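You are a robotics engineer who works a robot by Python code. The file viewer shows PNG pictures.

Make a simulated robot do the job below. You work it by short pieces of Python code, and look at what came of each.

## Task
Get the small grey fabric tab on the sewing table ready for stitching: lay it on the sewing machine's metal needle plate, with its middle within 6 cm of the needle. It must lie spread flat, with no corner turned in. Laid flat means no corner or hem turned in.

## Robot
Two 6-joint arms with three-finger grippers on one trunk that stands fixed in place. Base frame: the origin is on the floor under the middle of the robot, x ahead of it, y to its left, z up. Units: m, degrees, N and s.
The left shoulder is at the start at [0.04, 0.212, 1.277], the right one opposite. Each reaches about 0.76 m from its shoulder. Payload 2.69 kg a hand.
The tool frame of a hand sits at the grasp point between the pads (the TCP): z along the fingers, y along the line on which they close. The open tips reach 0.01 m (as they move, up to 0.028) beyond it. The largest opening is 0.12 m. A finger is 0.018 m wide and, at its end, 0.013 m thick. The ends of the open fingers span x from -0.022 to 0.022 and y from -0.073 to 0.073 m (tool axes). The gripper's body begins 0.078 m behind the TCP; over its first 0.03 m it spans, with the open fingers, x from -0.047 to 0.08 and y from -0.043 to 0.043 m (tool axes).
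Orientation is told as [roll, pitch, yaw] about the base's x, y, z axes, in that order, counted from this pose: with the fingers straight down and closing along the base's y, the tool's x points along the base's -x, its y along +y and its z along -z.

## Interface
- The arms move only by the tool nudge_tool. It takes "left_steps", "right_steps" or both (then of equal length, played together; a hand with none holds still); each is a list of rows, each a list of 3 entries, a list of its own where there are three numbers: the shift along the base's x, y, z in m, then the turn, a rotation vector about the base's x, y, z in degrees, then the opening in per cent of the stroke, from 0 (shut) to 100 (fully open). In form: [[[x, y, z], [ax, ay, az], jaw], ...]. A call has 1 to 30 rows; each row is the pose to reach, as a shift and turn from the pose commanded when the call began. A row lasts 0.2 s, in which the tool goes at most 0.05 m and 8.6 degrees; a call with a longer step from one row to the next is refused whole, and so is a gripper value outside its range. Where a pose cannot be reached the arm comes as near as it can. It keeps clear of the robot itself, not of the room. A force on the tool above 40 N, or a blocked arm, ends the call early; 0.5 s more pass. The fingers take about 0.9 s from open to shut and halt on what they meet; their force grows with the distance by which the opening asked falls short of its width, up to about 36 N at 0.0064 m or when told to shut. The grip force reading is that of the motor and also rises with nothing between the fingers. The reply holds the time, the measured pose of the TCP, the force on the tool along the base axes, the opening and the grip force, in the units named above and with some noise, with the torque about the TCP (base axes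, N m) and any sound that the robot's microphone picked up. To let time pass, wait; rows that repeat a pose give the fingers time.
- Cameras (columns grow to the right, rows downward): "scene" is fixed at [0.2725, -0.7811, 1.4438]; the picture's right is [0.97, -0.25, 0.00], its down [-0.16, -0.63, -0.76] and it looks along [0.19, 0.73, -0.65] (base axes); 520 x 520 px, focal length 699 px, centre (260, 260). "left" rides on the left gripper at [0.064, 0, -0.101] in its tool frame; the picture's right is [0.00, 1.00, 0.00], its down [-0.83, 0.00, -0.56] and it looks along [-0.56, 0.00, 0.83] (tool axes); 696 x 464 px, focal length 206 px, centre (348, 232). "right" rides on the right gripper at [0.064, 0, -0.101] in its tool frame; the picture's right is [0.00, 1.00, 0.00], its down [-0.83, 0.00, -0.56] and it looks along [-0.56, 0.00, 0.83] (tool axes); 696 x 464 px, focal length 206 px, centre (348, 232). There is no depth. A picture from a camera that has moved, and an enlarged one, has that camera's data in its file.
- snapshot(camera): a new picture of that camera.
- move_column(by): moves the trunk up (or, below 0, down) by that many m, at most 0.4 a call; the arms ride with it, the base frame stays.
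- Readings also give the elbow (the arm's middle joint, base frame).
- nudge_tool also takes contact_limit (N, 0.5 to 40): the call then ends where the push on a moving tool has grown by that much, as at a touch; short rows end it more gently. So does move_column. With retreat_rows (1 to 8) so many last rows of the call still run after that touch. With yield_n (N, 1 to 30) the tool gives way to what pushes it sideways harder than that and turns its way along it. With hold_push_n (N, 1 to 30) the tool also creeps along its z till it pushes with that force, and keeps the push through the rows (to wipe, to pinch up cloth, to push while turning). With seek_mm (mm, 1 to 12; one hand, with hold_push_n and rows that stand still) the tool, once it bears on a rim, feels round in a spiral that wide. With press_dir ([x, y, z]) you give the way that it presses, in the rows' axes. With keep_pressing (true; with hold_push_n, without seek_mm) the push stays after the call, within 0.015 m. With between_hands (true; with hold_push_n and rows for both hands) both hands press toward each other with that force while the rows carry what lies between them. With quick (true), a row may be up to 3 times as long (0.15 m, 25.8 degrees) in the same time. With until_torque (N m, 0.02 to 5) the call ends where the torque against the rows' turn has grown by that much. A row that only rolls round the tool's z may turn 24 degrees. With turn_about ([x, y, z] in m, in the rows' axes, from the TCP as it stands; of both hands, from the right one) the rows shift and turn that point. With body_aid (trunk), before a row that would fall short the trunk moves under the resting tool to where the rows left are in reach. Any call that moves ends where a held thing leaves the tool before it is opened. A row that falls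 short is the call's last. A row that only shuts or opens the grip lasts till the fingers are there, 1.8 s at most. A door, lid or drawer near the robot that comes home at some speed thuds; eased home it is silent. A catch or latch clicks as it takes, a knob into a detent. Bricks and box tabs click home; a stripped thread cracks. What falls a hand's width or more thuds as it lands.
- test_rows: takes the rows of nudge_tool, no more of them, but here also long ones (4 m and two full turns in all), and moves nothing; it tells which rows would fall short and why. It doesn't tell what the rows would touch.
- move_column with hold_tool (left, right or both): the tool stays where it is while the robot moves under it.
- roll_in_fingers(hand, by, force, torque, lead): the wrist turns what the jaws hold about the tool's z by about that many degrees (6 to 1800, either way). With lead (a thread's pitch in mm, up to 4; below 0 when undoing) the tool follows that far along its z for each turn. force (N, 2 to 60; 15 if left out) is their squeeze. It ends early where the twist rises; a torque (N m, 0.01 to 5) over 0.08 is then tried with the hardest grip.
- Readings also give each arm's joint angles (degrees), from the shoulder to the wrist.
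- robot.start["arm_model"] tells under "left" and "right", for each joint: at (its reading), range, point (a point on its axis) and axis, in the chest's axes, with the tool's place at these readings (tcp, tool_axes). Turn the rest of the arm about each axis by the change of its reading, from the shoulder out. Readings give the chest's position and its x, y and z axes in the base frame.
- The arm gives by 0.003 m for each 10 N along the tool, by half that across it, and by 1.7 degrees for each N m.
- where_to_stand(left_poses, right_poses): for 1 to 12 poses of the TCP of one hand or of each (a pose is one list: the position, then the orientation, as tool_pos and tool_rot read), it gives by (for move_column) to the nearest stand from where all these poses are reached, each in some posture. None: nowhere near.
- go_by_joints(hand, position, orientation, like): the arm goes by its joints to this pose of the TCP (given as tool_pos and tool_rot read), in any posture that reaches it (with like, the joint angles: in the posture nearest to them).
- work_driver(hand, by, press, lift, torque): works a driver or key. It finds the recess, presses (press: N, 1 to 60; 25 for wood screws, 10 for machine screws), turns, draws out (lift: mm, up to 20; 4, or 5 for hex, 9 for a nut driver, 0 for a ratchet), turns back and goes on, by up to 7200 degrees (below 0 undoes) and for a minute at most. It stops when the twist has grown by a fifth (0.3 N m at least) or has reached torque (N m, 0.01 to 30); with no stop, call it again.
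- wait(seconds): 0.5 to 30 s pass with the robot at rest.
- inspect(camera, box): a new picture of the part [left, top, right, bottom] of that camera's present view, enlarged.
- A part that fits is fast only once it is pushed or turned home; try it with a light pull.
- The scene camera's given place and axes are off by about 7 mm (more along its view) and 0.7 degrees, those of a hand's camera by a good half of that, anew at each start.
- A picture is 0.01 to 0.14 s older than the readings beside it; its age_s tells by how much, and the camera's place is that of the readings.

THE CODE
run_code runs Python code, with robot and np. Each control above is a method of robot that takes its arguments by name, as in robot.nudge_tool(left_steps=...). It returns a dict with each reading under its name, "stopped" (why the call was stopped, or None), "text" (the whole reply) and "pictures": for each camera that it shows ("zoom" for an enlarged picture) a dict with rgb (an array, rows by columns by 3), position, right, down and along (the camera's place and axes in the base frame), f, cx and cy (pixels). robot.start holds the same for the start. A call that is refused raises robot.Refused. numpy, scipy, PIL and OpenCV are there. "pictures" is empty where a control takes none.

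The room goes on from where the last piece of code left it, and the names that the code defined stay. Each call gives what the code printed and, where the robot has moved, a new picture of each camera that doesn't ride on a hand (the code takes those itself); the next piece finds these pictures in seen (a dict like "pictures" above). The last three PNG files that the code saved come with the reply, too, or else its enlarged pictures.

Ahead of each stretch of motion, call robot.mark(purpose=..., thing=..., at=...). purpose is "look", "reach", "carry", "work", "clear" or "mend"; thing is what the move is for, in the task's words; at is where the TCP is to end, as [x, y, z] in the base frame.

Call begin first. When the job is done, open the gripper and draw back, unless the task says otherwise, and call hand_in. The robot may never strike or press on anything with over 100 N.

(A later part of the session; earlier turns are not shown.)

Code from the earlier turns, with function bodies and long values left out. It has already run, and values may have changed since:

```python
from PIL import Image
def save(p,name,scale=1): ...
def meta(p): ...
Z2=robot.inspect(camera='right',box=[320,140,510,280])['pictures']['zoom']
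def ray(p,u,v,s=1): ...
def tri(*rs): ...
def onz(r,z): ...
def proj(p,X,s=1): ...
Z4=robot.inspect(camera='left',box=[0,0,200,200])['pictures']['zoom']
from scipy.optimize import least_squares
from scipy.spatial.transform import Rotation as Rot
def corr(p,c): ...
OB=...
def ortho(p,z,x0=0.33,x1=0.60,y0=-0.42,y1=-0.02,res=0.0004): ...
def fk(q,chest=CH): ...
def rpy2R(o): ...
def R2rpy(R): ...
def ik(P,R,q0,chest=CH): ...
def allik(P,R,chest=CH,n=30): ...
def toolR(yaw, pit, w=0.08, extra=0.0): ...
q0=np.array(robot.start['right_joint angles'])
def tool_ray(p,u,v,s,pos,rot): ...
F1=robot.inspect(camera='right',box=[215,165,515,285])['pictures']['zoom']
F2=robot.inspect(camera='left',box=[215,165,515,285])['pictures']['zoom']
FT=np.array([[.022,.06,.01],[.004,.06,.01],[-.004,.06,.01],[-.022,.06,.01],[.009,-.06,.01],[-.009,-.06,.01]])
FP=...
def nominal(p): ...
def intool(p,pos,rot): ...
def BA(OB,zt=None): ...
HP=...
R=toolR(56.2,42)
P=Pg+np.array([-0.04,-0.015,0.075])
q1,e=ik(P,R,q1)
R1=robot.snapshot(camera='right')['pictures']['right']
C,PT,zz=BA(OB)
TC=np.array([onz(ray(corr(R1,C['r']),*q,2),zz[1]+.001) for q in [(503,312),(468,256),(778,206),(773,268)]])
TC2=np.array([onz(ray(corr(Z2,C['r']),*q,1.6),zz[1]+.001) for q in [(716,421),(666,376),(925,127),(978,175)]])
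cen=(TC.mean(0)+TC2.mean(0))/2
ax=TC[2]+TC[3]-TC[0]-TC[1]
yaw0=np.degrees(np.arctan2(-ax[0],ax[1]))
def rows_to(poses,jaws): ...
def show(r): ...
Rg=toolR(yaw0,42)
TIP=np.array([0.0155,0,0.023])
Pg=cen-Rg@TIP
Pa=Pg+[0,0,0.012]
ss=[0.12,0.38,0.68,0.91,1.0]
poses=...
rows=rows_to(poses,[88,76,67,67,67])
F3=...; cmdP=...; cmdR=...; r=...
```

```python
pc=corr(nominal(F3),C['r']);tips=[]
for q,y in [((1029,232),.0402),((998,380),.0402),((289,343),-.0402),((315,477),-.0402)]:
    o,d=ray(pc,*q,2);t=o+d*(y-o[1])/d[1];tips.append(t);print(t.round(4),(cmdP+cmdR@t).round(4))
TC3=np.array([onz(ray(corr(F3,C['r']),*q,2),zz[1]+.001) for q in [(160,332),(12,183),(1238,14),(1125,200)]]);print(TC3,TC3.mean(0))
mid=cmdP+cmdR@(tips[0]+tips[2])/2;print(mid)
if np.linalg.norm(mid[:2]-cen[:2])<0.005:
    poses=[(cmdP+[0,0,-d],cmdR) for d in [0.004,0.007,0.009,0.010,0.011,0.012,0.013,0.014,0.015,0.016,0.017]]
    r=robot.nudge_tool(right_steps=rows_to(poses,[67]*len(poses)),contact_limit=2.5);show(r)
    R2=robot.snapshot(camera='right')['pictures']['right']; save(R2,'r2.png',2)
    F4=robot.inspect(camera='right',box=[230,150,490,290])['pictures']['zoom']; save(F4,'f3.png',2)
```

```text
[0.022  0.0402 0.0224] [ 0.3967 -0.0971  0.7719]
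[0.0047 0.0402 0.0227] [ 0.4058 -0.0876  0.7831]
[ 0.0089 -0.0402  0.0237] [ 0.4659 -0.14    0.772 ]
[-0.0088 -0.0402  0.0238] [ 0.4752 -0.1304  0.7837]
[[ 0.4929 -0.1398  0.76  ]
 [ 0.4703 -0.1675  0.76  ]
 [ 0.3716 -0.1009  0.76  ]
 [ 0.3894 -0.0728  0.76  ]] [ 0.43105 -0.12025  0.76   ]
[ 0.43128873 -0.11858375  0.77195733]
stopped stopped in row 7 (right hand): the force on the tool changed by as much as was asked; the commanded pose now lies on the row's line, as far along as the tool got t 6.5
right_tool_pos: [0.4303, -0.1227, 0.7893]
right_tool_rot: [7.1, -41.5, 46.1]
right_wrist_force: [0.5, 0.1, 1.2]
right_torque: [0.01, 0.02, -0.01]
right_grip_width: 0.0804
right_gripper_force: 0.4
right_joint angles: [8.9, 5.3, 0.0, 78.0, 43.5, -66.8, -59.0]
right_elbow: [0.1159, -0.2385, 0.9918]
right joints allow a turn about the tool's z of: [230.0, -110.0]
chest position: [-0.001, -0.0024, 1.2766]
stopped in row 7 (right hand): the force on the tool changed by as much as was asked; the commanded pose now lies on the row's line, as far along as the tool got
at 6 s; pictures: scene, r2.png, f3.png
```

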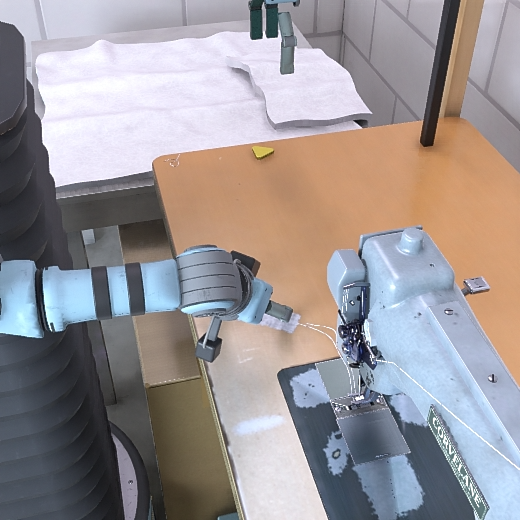

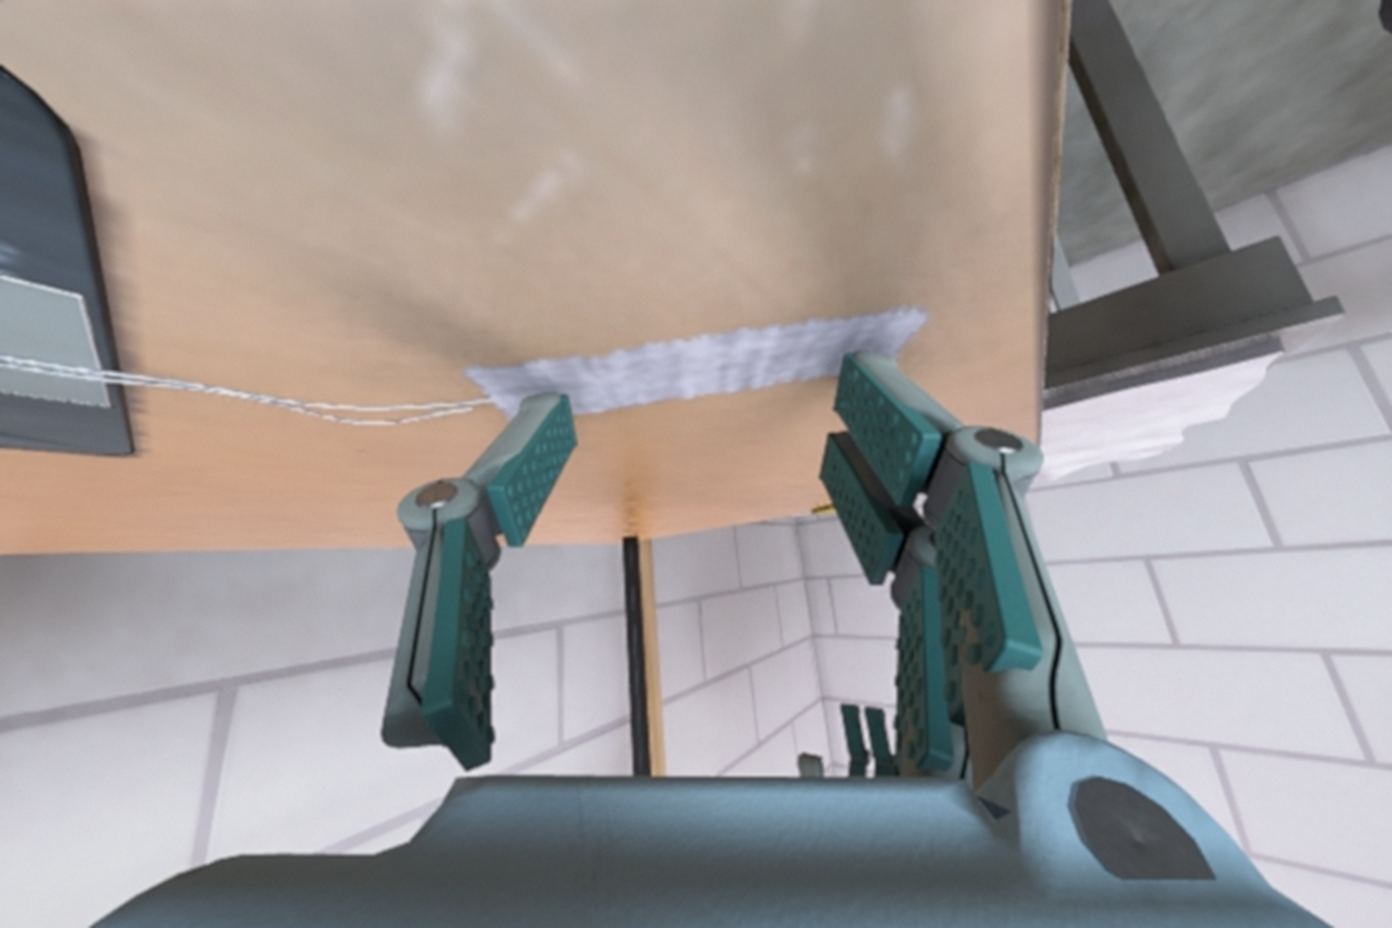

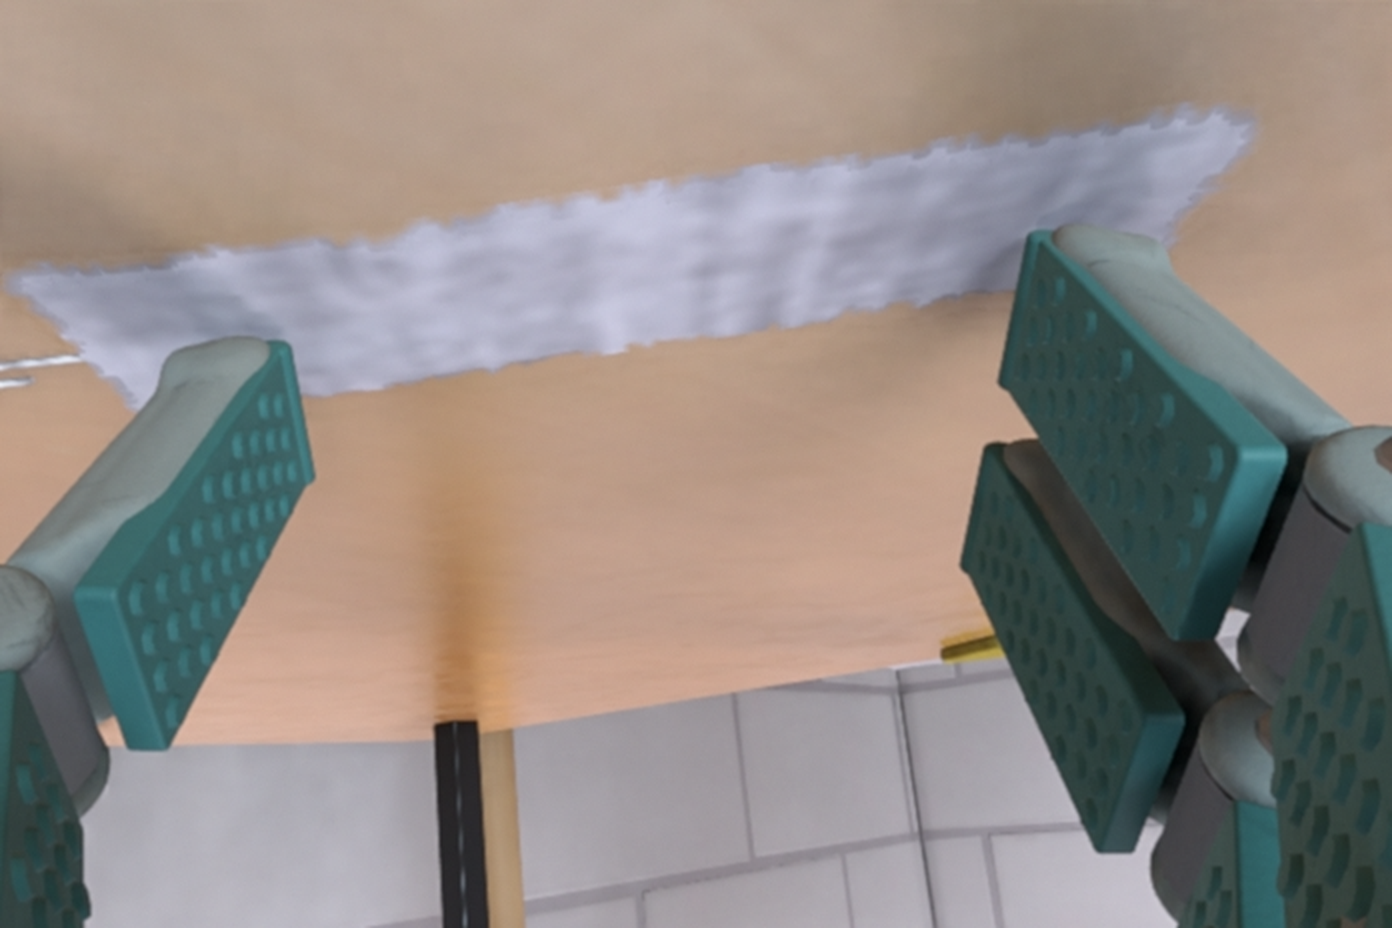

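```python
from scipy.interpolate import PchipInterpolator as PI
cmdP=np.array([cmdP[0],cmdP[1],0.7891]); TIP=(tips[0]+tips[2])/2; c0=cmdP+cmdR@TIP; Rstart=cmdR.copy()
K=np.array([[c0[0],c0[1],yaw0],[0.442,-0.150,42],[0.456,-0.20,16],[0.462,-0.25,0],[0.468,-0.287,0],[0.479,-0.298,0],[0.494,-0.299,0]])
sK=np.r_[0,np.cumsum(np.linalg.norm(np.diff(K[:,:2],axis=0),axis=1))];path=PI(sK,K);print(sK)
def pose_at(s):
    x,y,yw=path(s);R=Rot.from_euler('z',yw-yaw0,degrees=True).as_matrix()@Rstart
    return np.array([x,y,c0[2]])-R@TIP,R
p,Rr=pose_at(sK[-1])
for t in [(-.047,-.03,-.078),(-.047,.03,-.078),(-.047,0,-.13),(-.03,-.043,-.07),(-.03,.043,-.07),(-.022,.04,.023),(-.024,.05,-.015),(-.009,-.04,.023),(.085,0,-.105)]: print(t,(p+Rr@np.array(t)).round(3))
print(robot.test_rows(right_steps=rows_to([pose_at(s) for s in np.linspace(0.01,sK[-1],24)],[67]*24))['text'])
robot.mark(purpose='carry',thing='small grey fabric tab',at=p.round(4).tolist())
ss=[0,0.002,0.006,0.012,0.018,0.024,0.030,0.034]
poses=[pose_at(s) for s in ss]
r=robot.nudge_tool(right_steps=rows_to(poses,[67]*len(poses)),hold_push_n=3,press_dir=[0,0,-1]);show(r);cmdP,cmdR=poses[-1];print(cmdP,R2rpy(cmdR))
R2=robot.snapshot(camera='right')['pictures']['right']; save(R2,'r2.png',2)
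F4=robot.inspect(camera='right',box=[200,130,500,290])['pictures']['zoom']; save(F4,'f3.png',2)
Z10=robot.inspect(camera='scene',box=[170,250,340,420])['pictures']['zoom']; save(Z10,'z10.png',2)
```

```text
[0.         0.03319204 0.08511506 0.13547378 0.17295711 0.18851346
 0.20354675]
(-0.047, -0.03, -0.078) [ 0.469 -0.337  0.875]
(-0.047, 0.03, -0.078) [ 0.475 -0.278  0.881]
(-0.047, 0, -0.13) [ 0.438 -0.308  0.917]
(-0.03, -0.043, -0.07) [ 0.461 -0.348  0.857]
(-0.03, 0.043, -0.07) [ 0.47  -0.263  0.865]
(-0.022, 0.04, 0.023) [ 0.526 -0.265  0.79 ]
(-0.024, 0.05, -0.015) [ 0.503 -0.255  0.821]
(-0.009, -0.04, 0.023) [ 0.508 -0.342  0.774]
(0.085, 0, -0.105) [ 0.357 -0.289  0.811]
every row is in reach
stopped None t 8.5
right_tool_pos: [0.4401, -0.1545, 0.7892]
right_tool_rot: [7.1, -41.6, 31.0]
right_wrist_force: [0.5, 0.8, 2.6]
right_torque: [0.07, 0.01, -0.02]
right_grip_width: 0.0804
right_gripper_force: 0.4
right_joint angles: [4.9, 6.7, 0.0, 82.9, 38.7, -58.6, -44.4]
right_elbow: [0.0918, -0.2475, 0.9889]
right joints allow a turn about the tool's z of: [210.0, -120.0]
chest position: [-0.0014, -0.0023, 1.2766]
[ 0.44064979 -0.15508035  0.7891    ] [  7.18026811 -41.49454738  30.85317135]
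at 9 s; pictures: scene, r2.png, f3.png, z10.png
```

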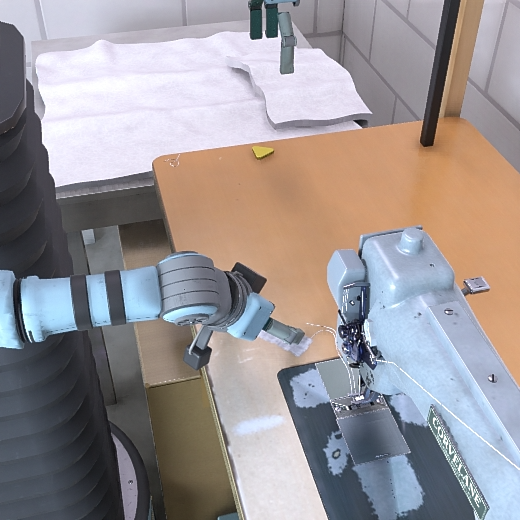

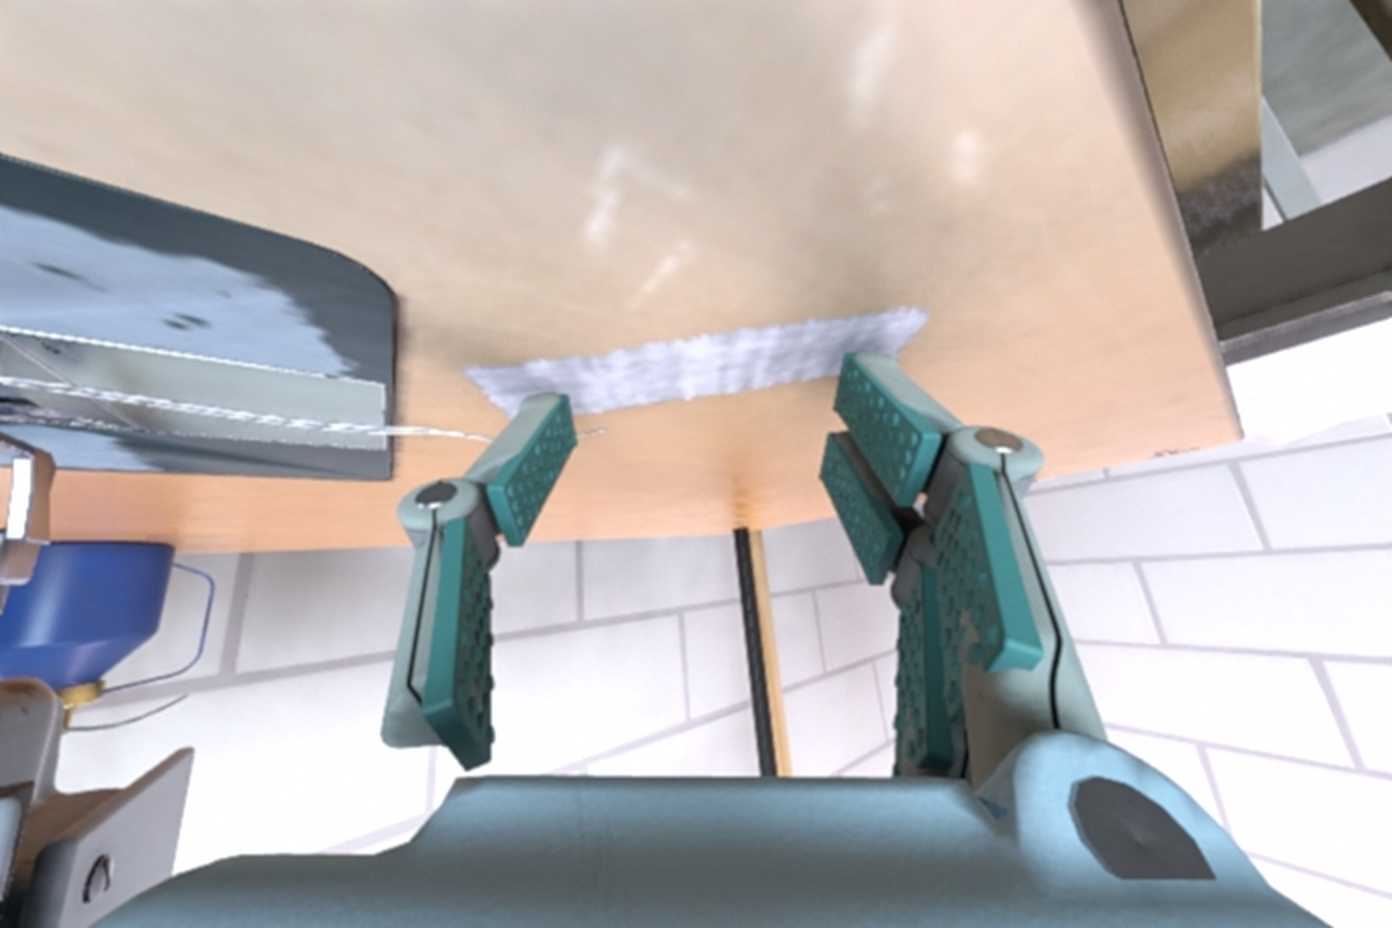

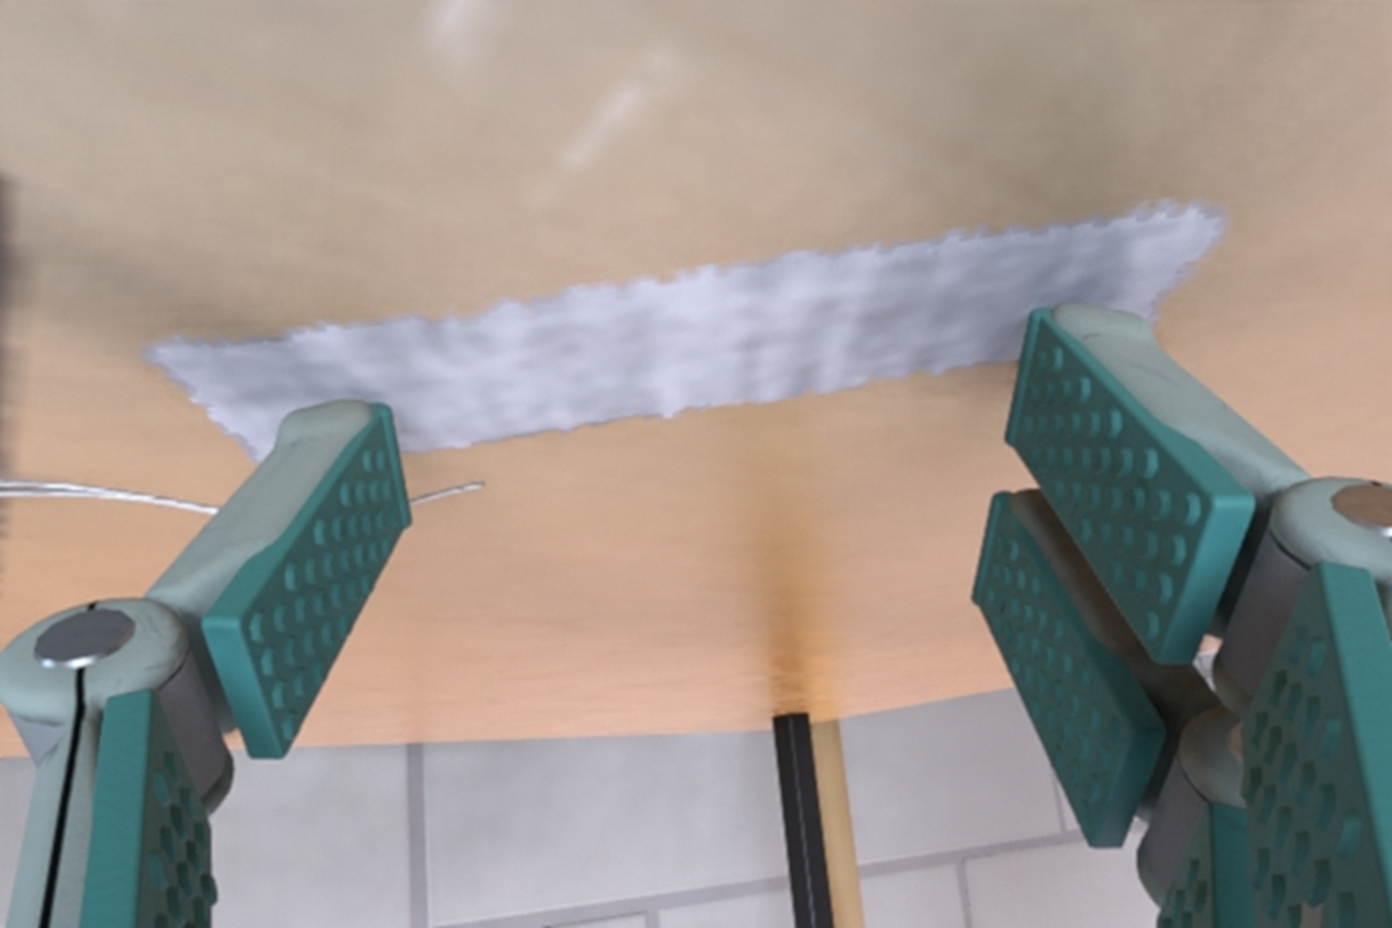

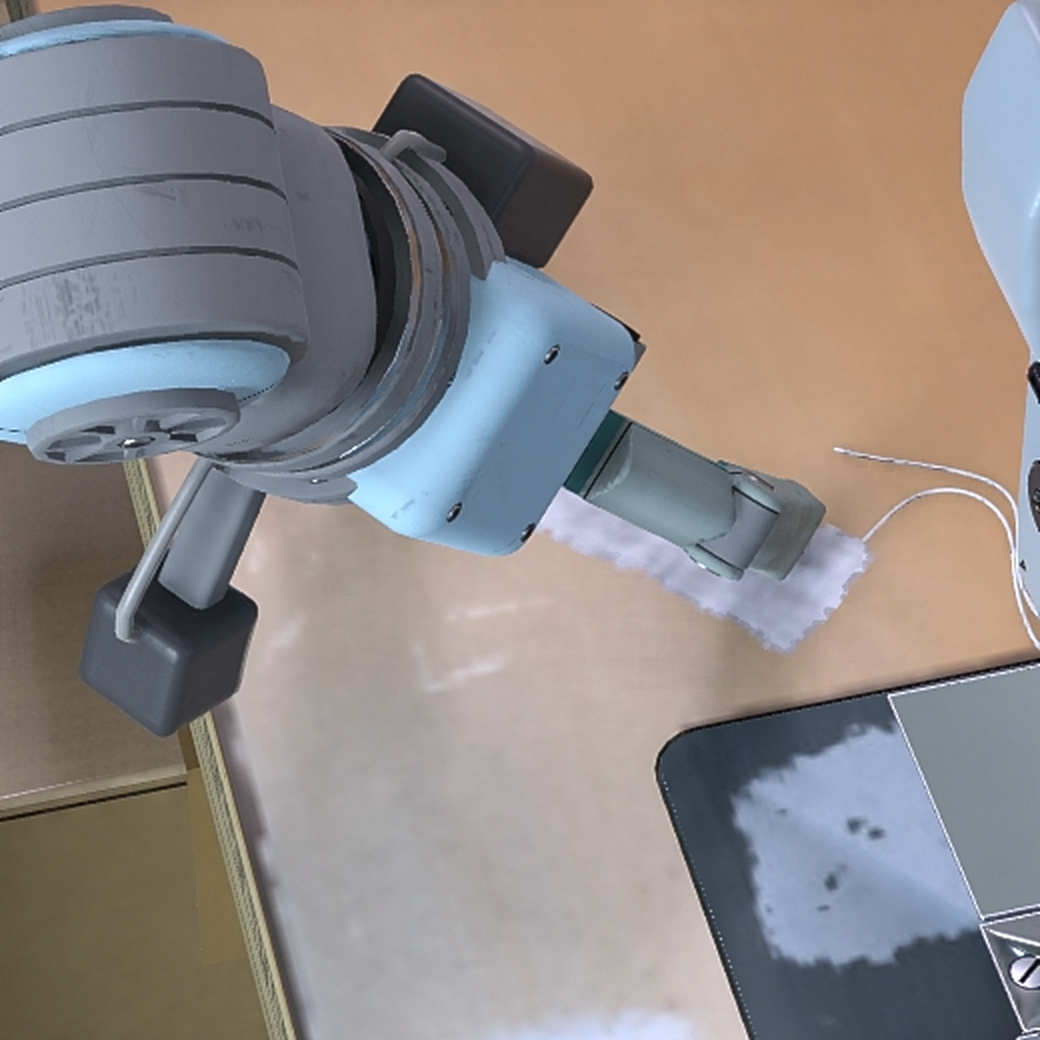

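```python
Z11=robot.inspect(camera='scene',box=[270,300,356,386])['pictures']['zoom']; save(Z11,'z11.png',2)
Z12=robot.inspect(camera='left',box=[0,60,116,140])['pictures']['zoom']; save(Z12,'z12.png',2)
Z13=robot.inspect(camera='left',box=[0,0,200,200])['pictures']['zoom']
a=ortho(corr(Z4,C['l']),0.76,0.38,0.58,-0.30,-0.08,0.0003);b=ortho(corr(Z13,C['l']),0.76,0.38,0.58,-0.30,-0.08,0.0003)
Image.fromarray(np.hstack([a,b])).save('o.png')
```

```text
at 9 s; pictures: z11.png, z12.png, o.png
```

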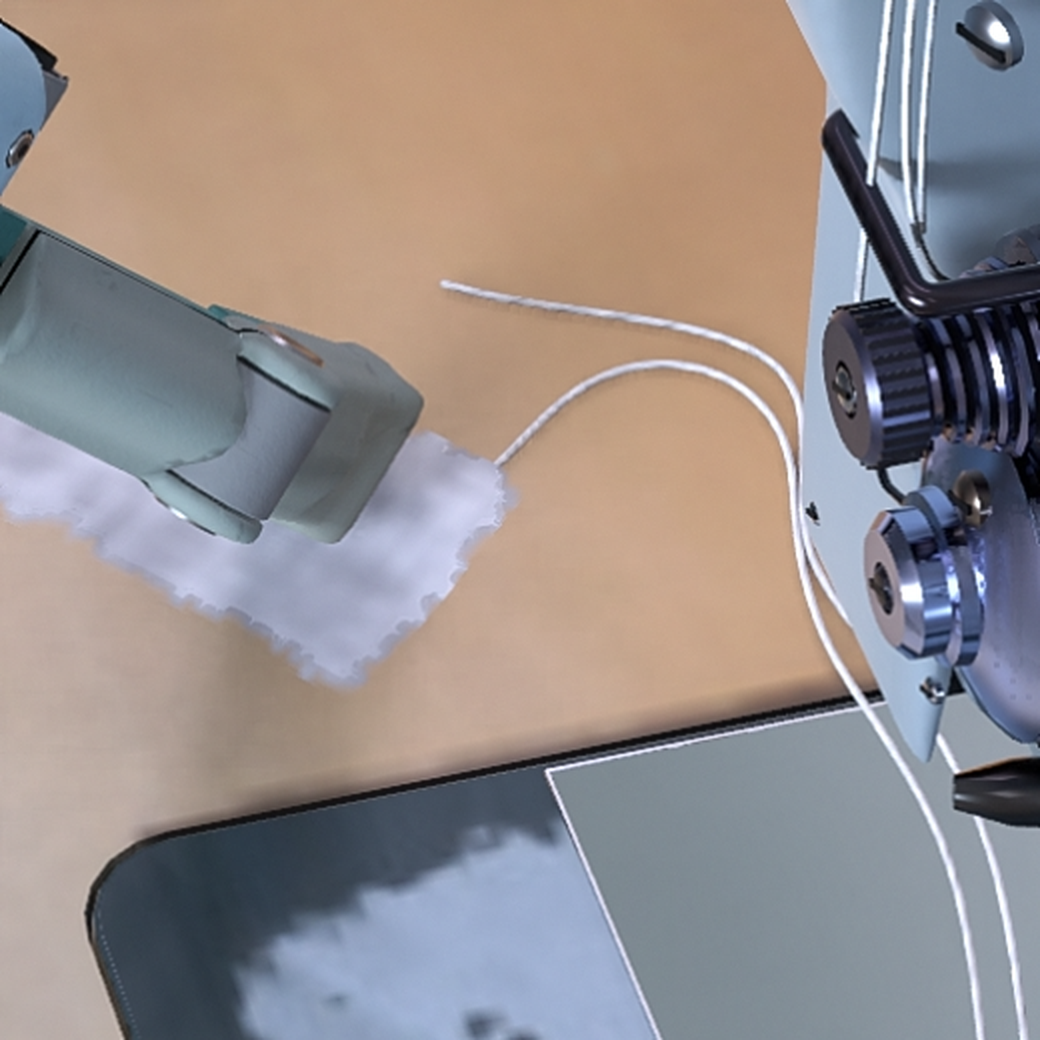

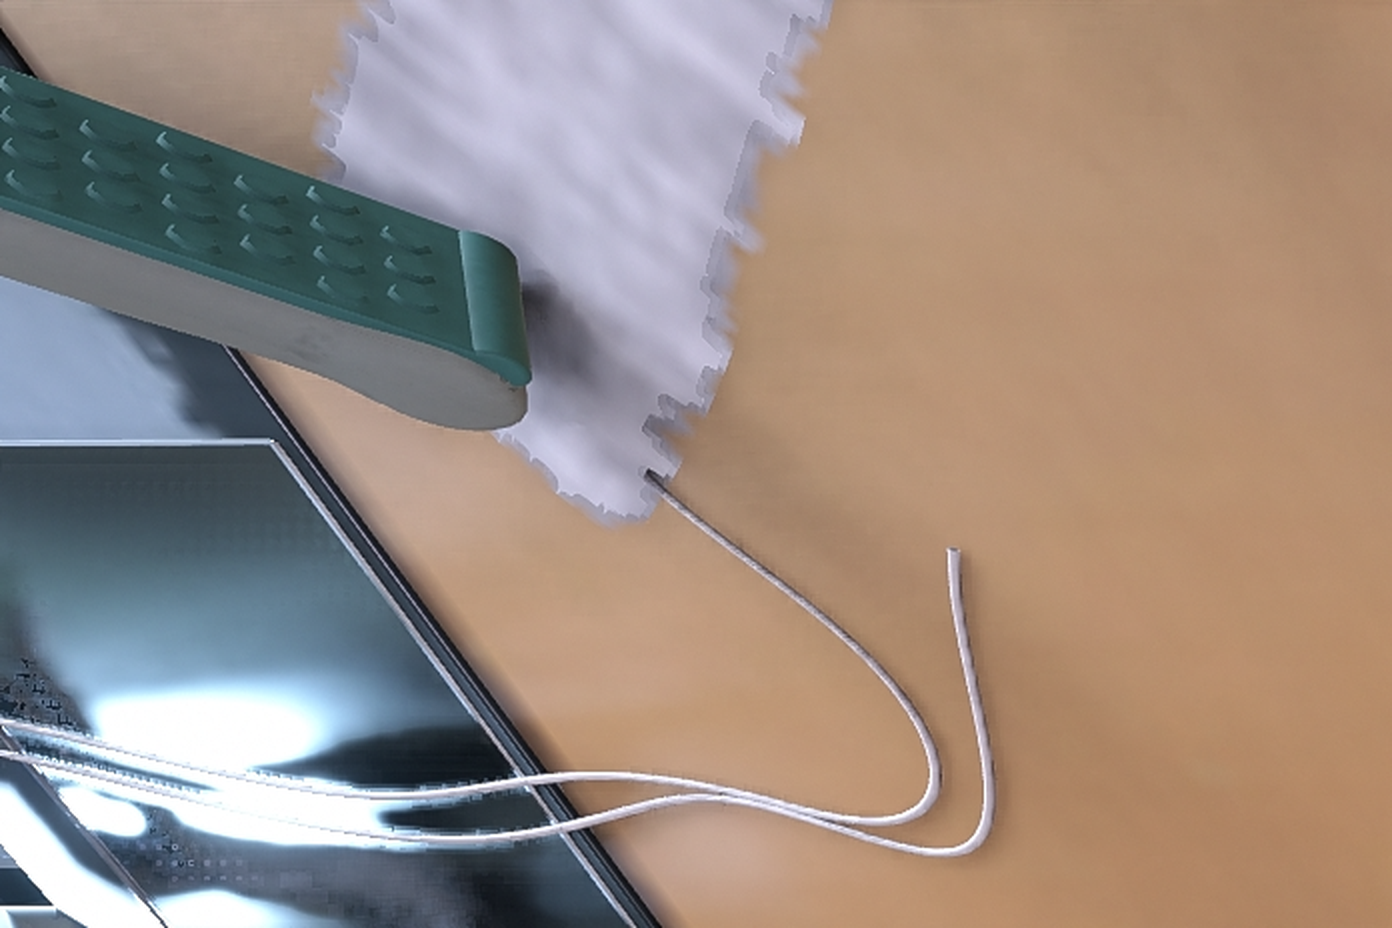

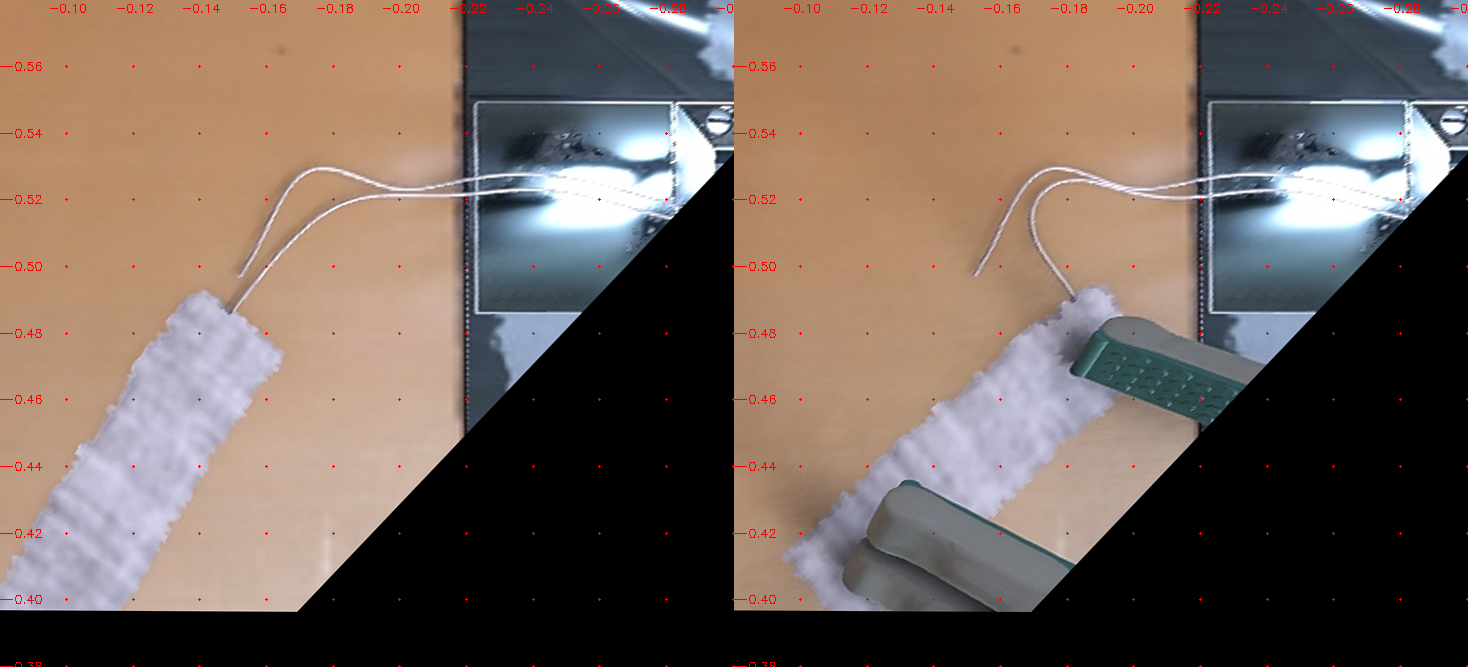

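```python
ss=[0.038,0.044,0.050,0.056,0.062,0.067]
poses=[pose_at(s) for s in ss]
r=robot.nudge_tool(right_steps=rows_to(poses,[67]*len(poses)),hold_push_n=2.5,press_dir=[0,0,-1]);show(r);cmdP,cmdR=poses[-1];print(cmdP,R2rpy(cmdR))
F4=robot.inspect(camera='right',box=[200,130,500,290])['pictures']['zoom']; save(F4,'f3.png',2)
Z11=robot.inspect(camera='scene',box=[255,300,365,410])['pictures']['zoom']; save(Z11,'z11.png',2)
Z12=robot.inspect(camera='left',box=[0,40,140,140])['pictures']['zoom']; save(Z12,'z12.png',2)
```

```text
stopped None t 10.1
right_tool_pos: [0.4496, -0.1857, 0.7893]
right_tool_rot: [7.5, -41.7, 13.6]
right_wrist_force: [0.0, 0.2, 3.0]
right_torque: [-0.06, -0.04, 0.0]
right_grip_width: 0.0804
right_gripper_force: 0.4
right_joint angles: [1.7, 6.1, 0.0, 86.6, 27.6, -50.9, -24.8]
right_elbow: [0.0747, -0.2402, 0.9889]
right joints allow a turn about the tool's z of: [190.0, -140.0]
chest position: [-0.0013, -0.0022, 1.2766]
[ 0.44922896 -0.18604824  0.7891    ] [  7.18026811 -41.49454738  13.57337681]
at 10 s; pictures: scene, f3.png, z11.png, z12.png
```

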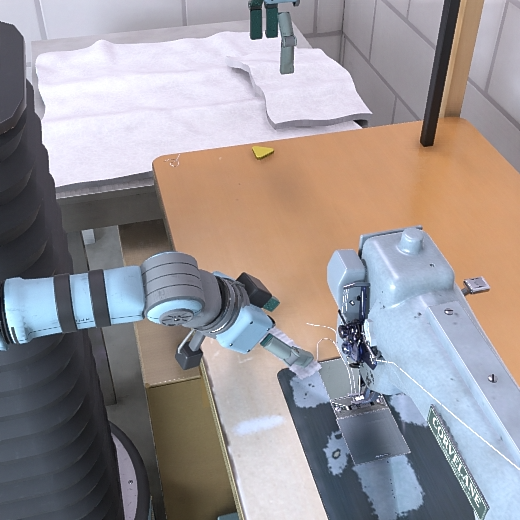

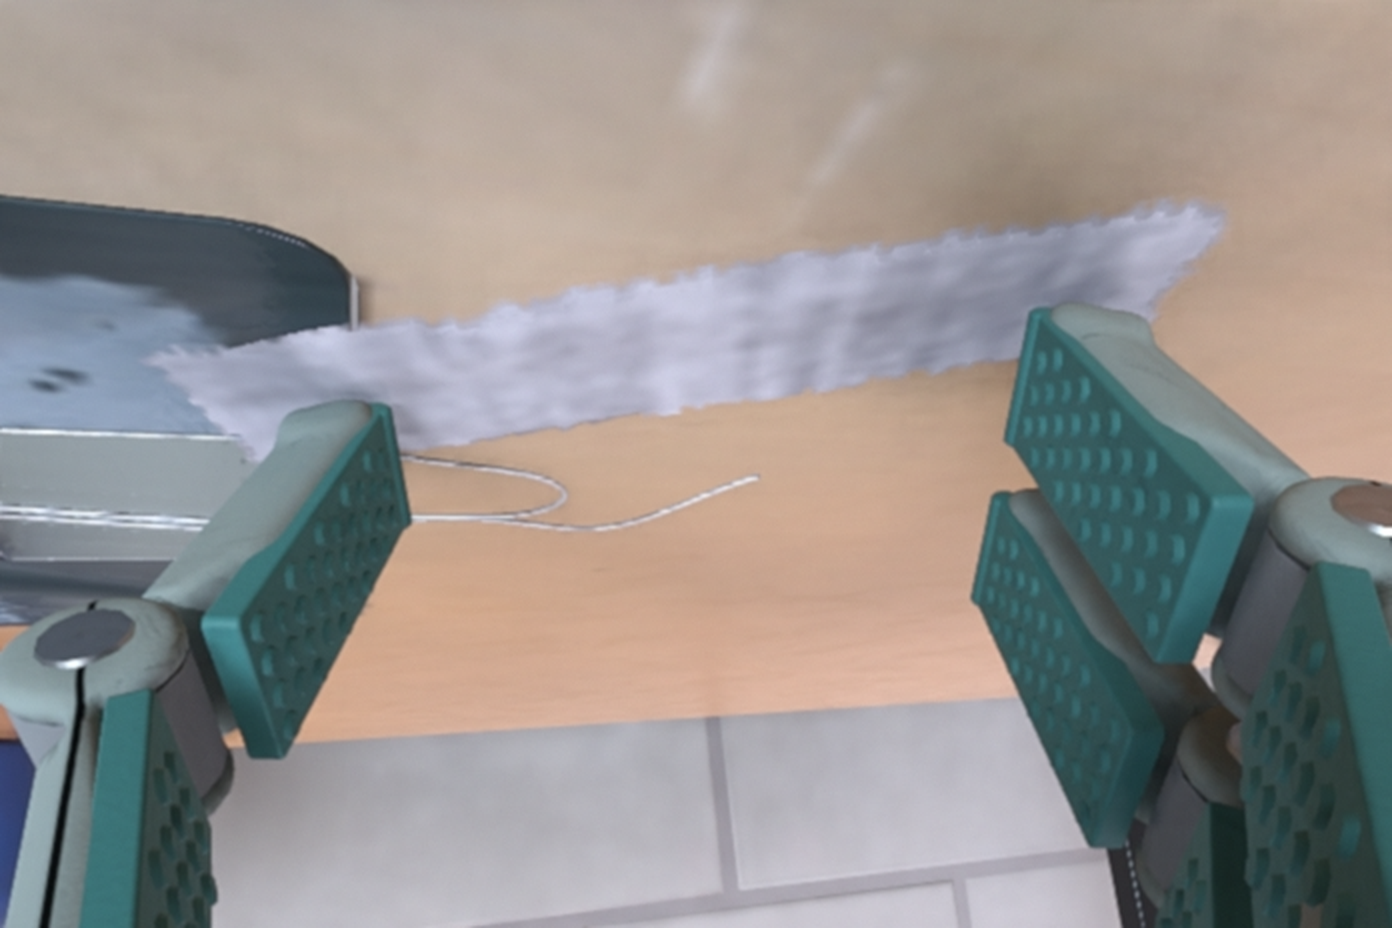

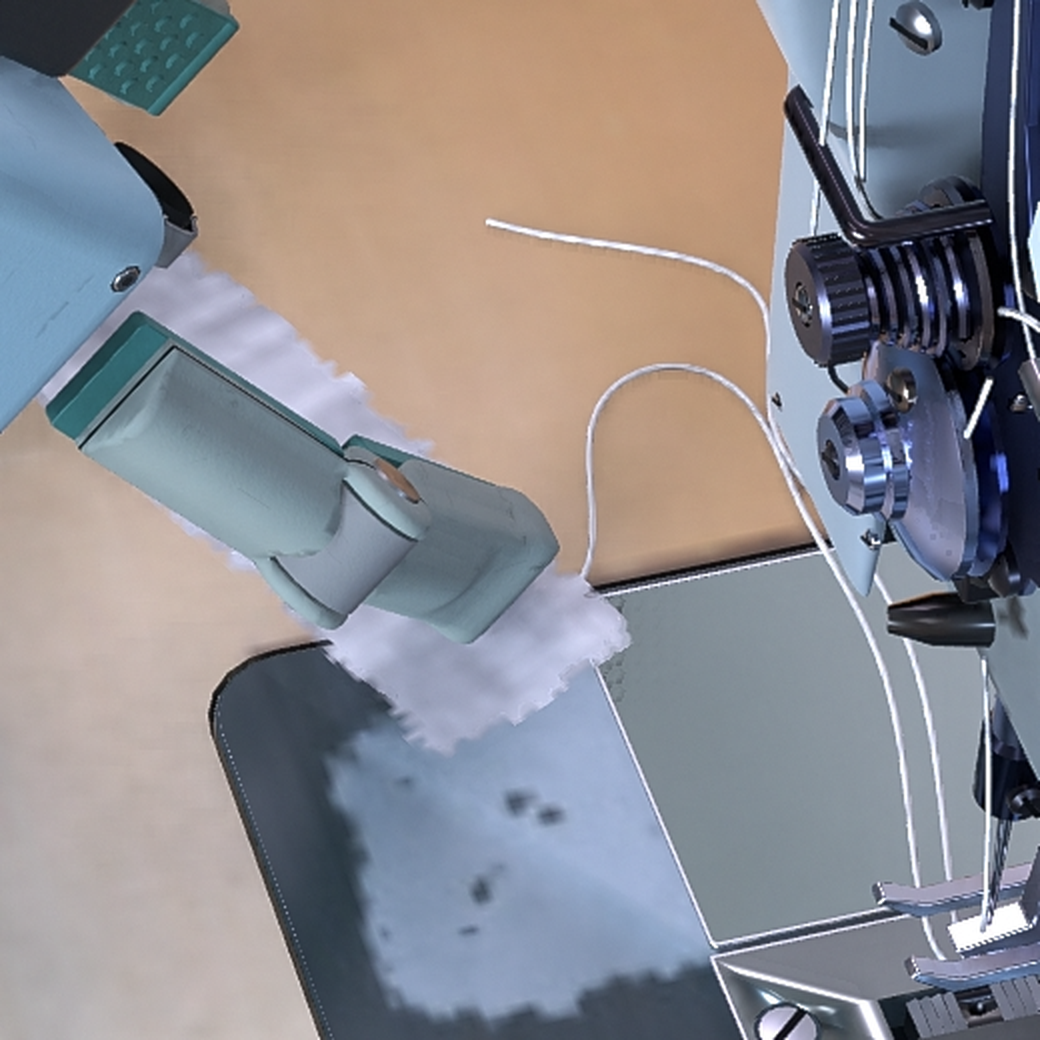

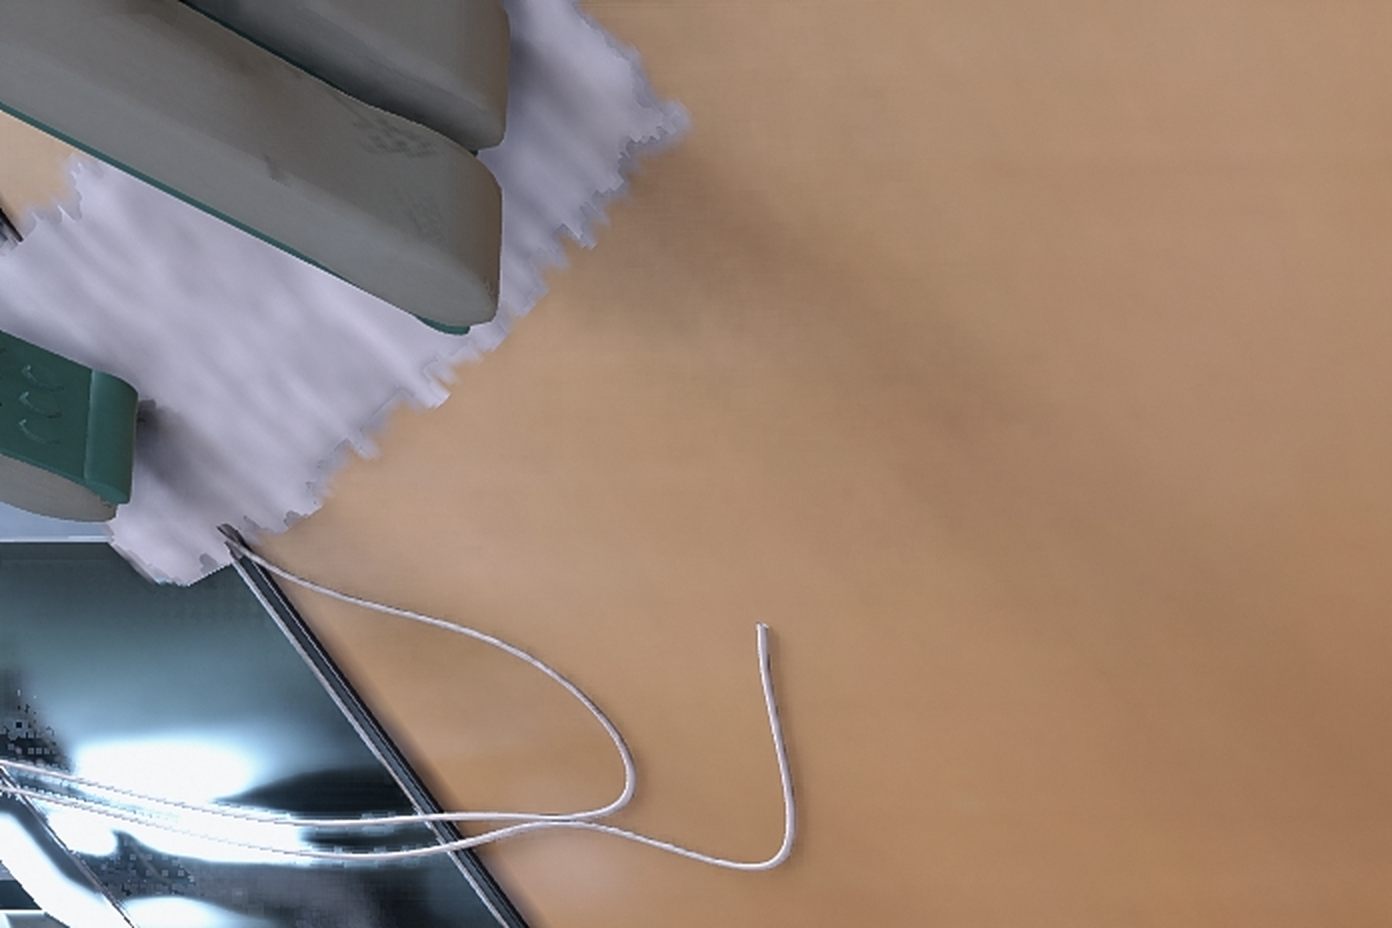

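```python
yw=float(path(0.067)[2]);print(yw)
TB=np.array([0.022,0.042,0.023]);pb=cmdP+cmdR@TB;Rb=cmdR.copy()
nrm=np.array([np.cos(np.radians(yw)),np.sin(np.radians(yw)),0])
def piv(roll,dy):
    R=Rot.from_euler('z',dy,degrees=True).as_matrix()@Rot.from_rotvec(-nrm*roll,degrees=True).as_matrix()@Rb
    return pb-R@TB,R
poses=[piv(1.3,0),piv(2.6,0),piv(2.6,-1.5),piv(2.6,-4.5),piv(2.6,-7.5),piv(2.6,-9)]
print([(p+R@tips[2]).round(4) for p,R in poses])
robot.mark(purpose='mend',thing='small grey fabric tab',at=poses[-1][0].round(4).tolist())
r=robot.nudge_tool(right_steps=rows_to(poses,[67]*len(poses)),hold_push_n=2.5,press_dir=[0,0,-1]);show(r);cmdP,cmdR=poses[-1];print(cmdP,R2rpy(cmdR))
F4=robot.inspect(camera='right',box=[200,130,500,290])['pictures']['zoom']; save(F4,'f3.png',2)
Z11=robot.inspect(camera='scene',box=[255,300,365,410])['pictures']['zoom']; save(Z11,'z11.png',2)
Z12=robot.inspect(camera='left',box=[0,40,140,140])['pictures']['zoom']; save(Z12,'z12.png',2)
```

```text
24.33929327482407
[array([ 0.4698, -0.219 ,  0.7637]), array([ 0.4697, -0.219 ,  0.7655]), array([ 0.4678, -0.2199,  0.7655]), array([ 0.4637, -0.2215,  0.7655]), array([ 0.4596, -0.223 ,  0.7655]), array([ 0.4576, -0.2236,  0.7655])]
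stopped None t 11.8
right_tool_pos: [0.4409, -0.1878, 0.7905]
right_tool_rot: [4.3, -41.9, 6.4]
right_wrist_force: [0.3, -0.1, 3.1]
right_torque: [0.11, 0.04, 0.02]
right_grip_width: 0.0804
right_gripper_force: 0.7
right_joint angles: [-1.7, 1.3, 0.0, 91.4, 12.6, -48.9, -12.2]
right_elbow: [0.0581, -0.2188, 0.9835]
right joints allow a turn about the tool's z of: [180.0, -160.0]
chest position: [-0.0012, -0.0026, 1.2766]
[ 0.44210114 -0.18664242  0.79109758] [  3.74613623 -41.92934338   6.85879779]
at 12 s; pictures: scene, f3.png, z11.png, z12.png
```

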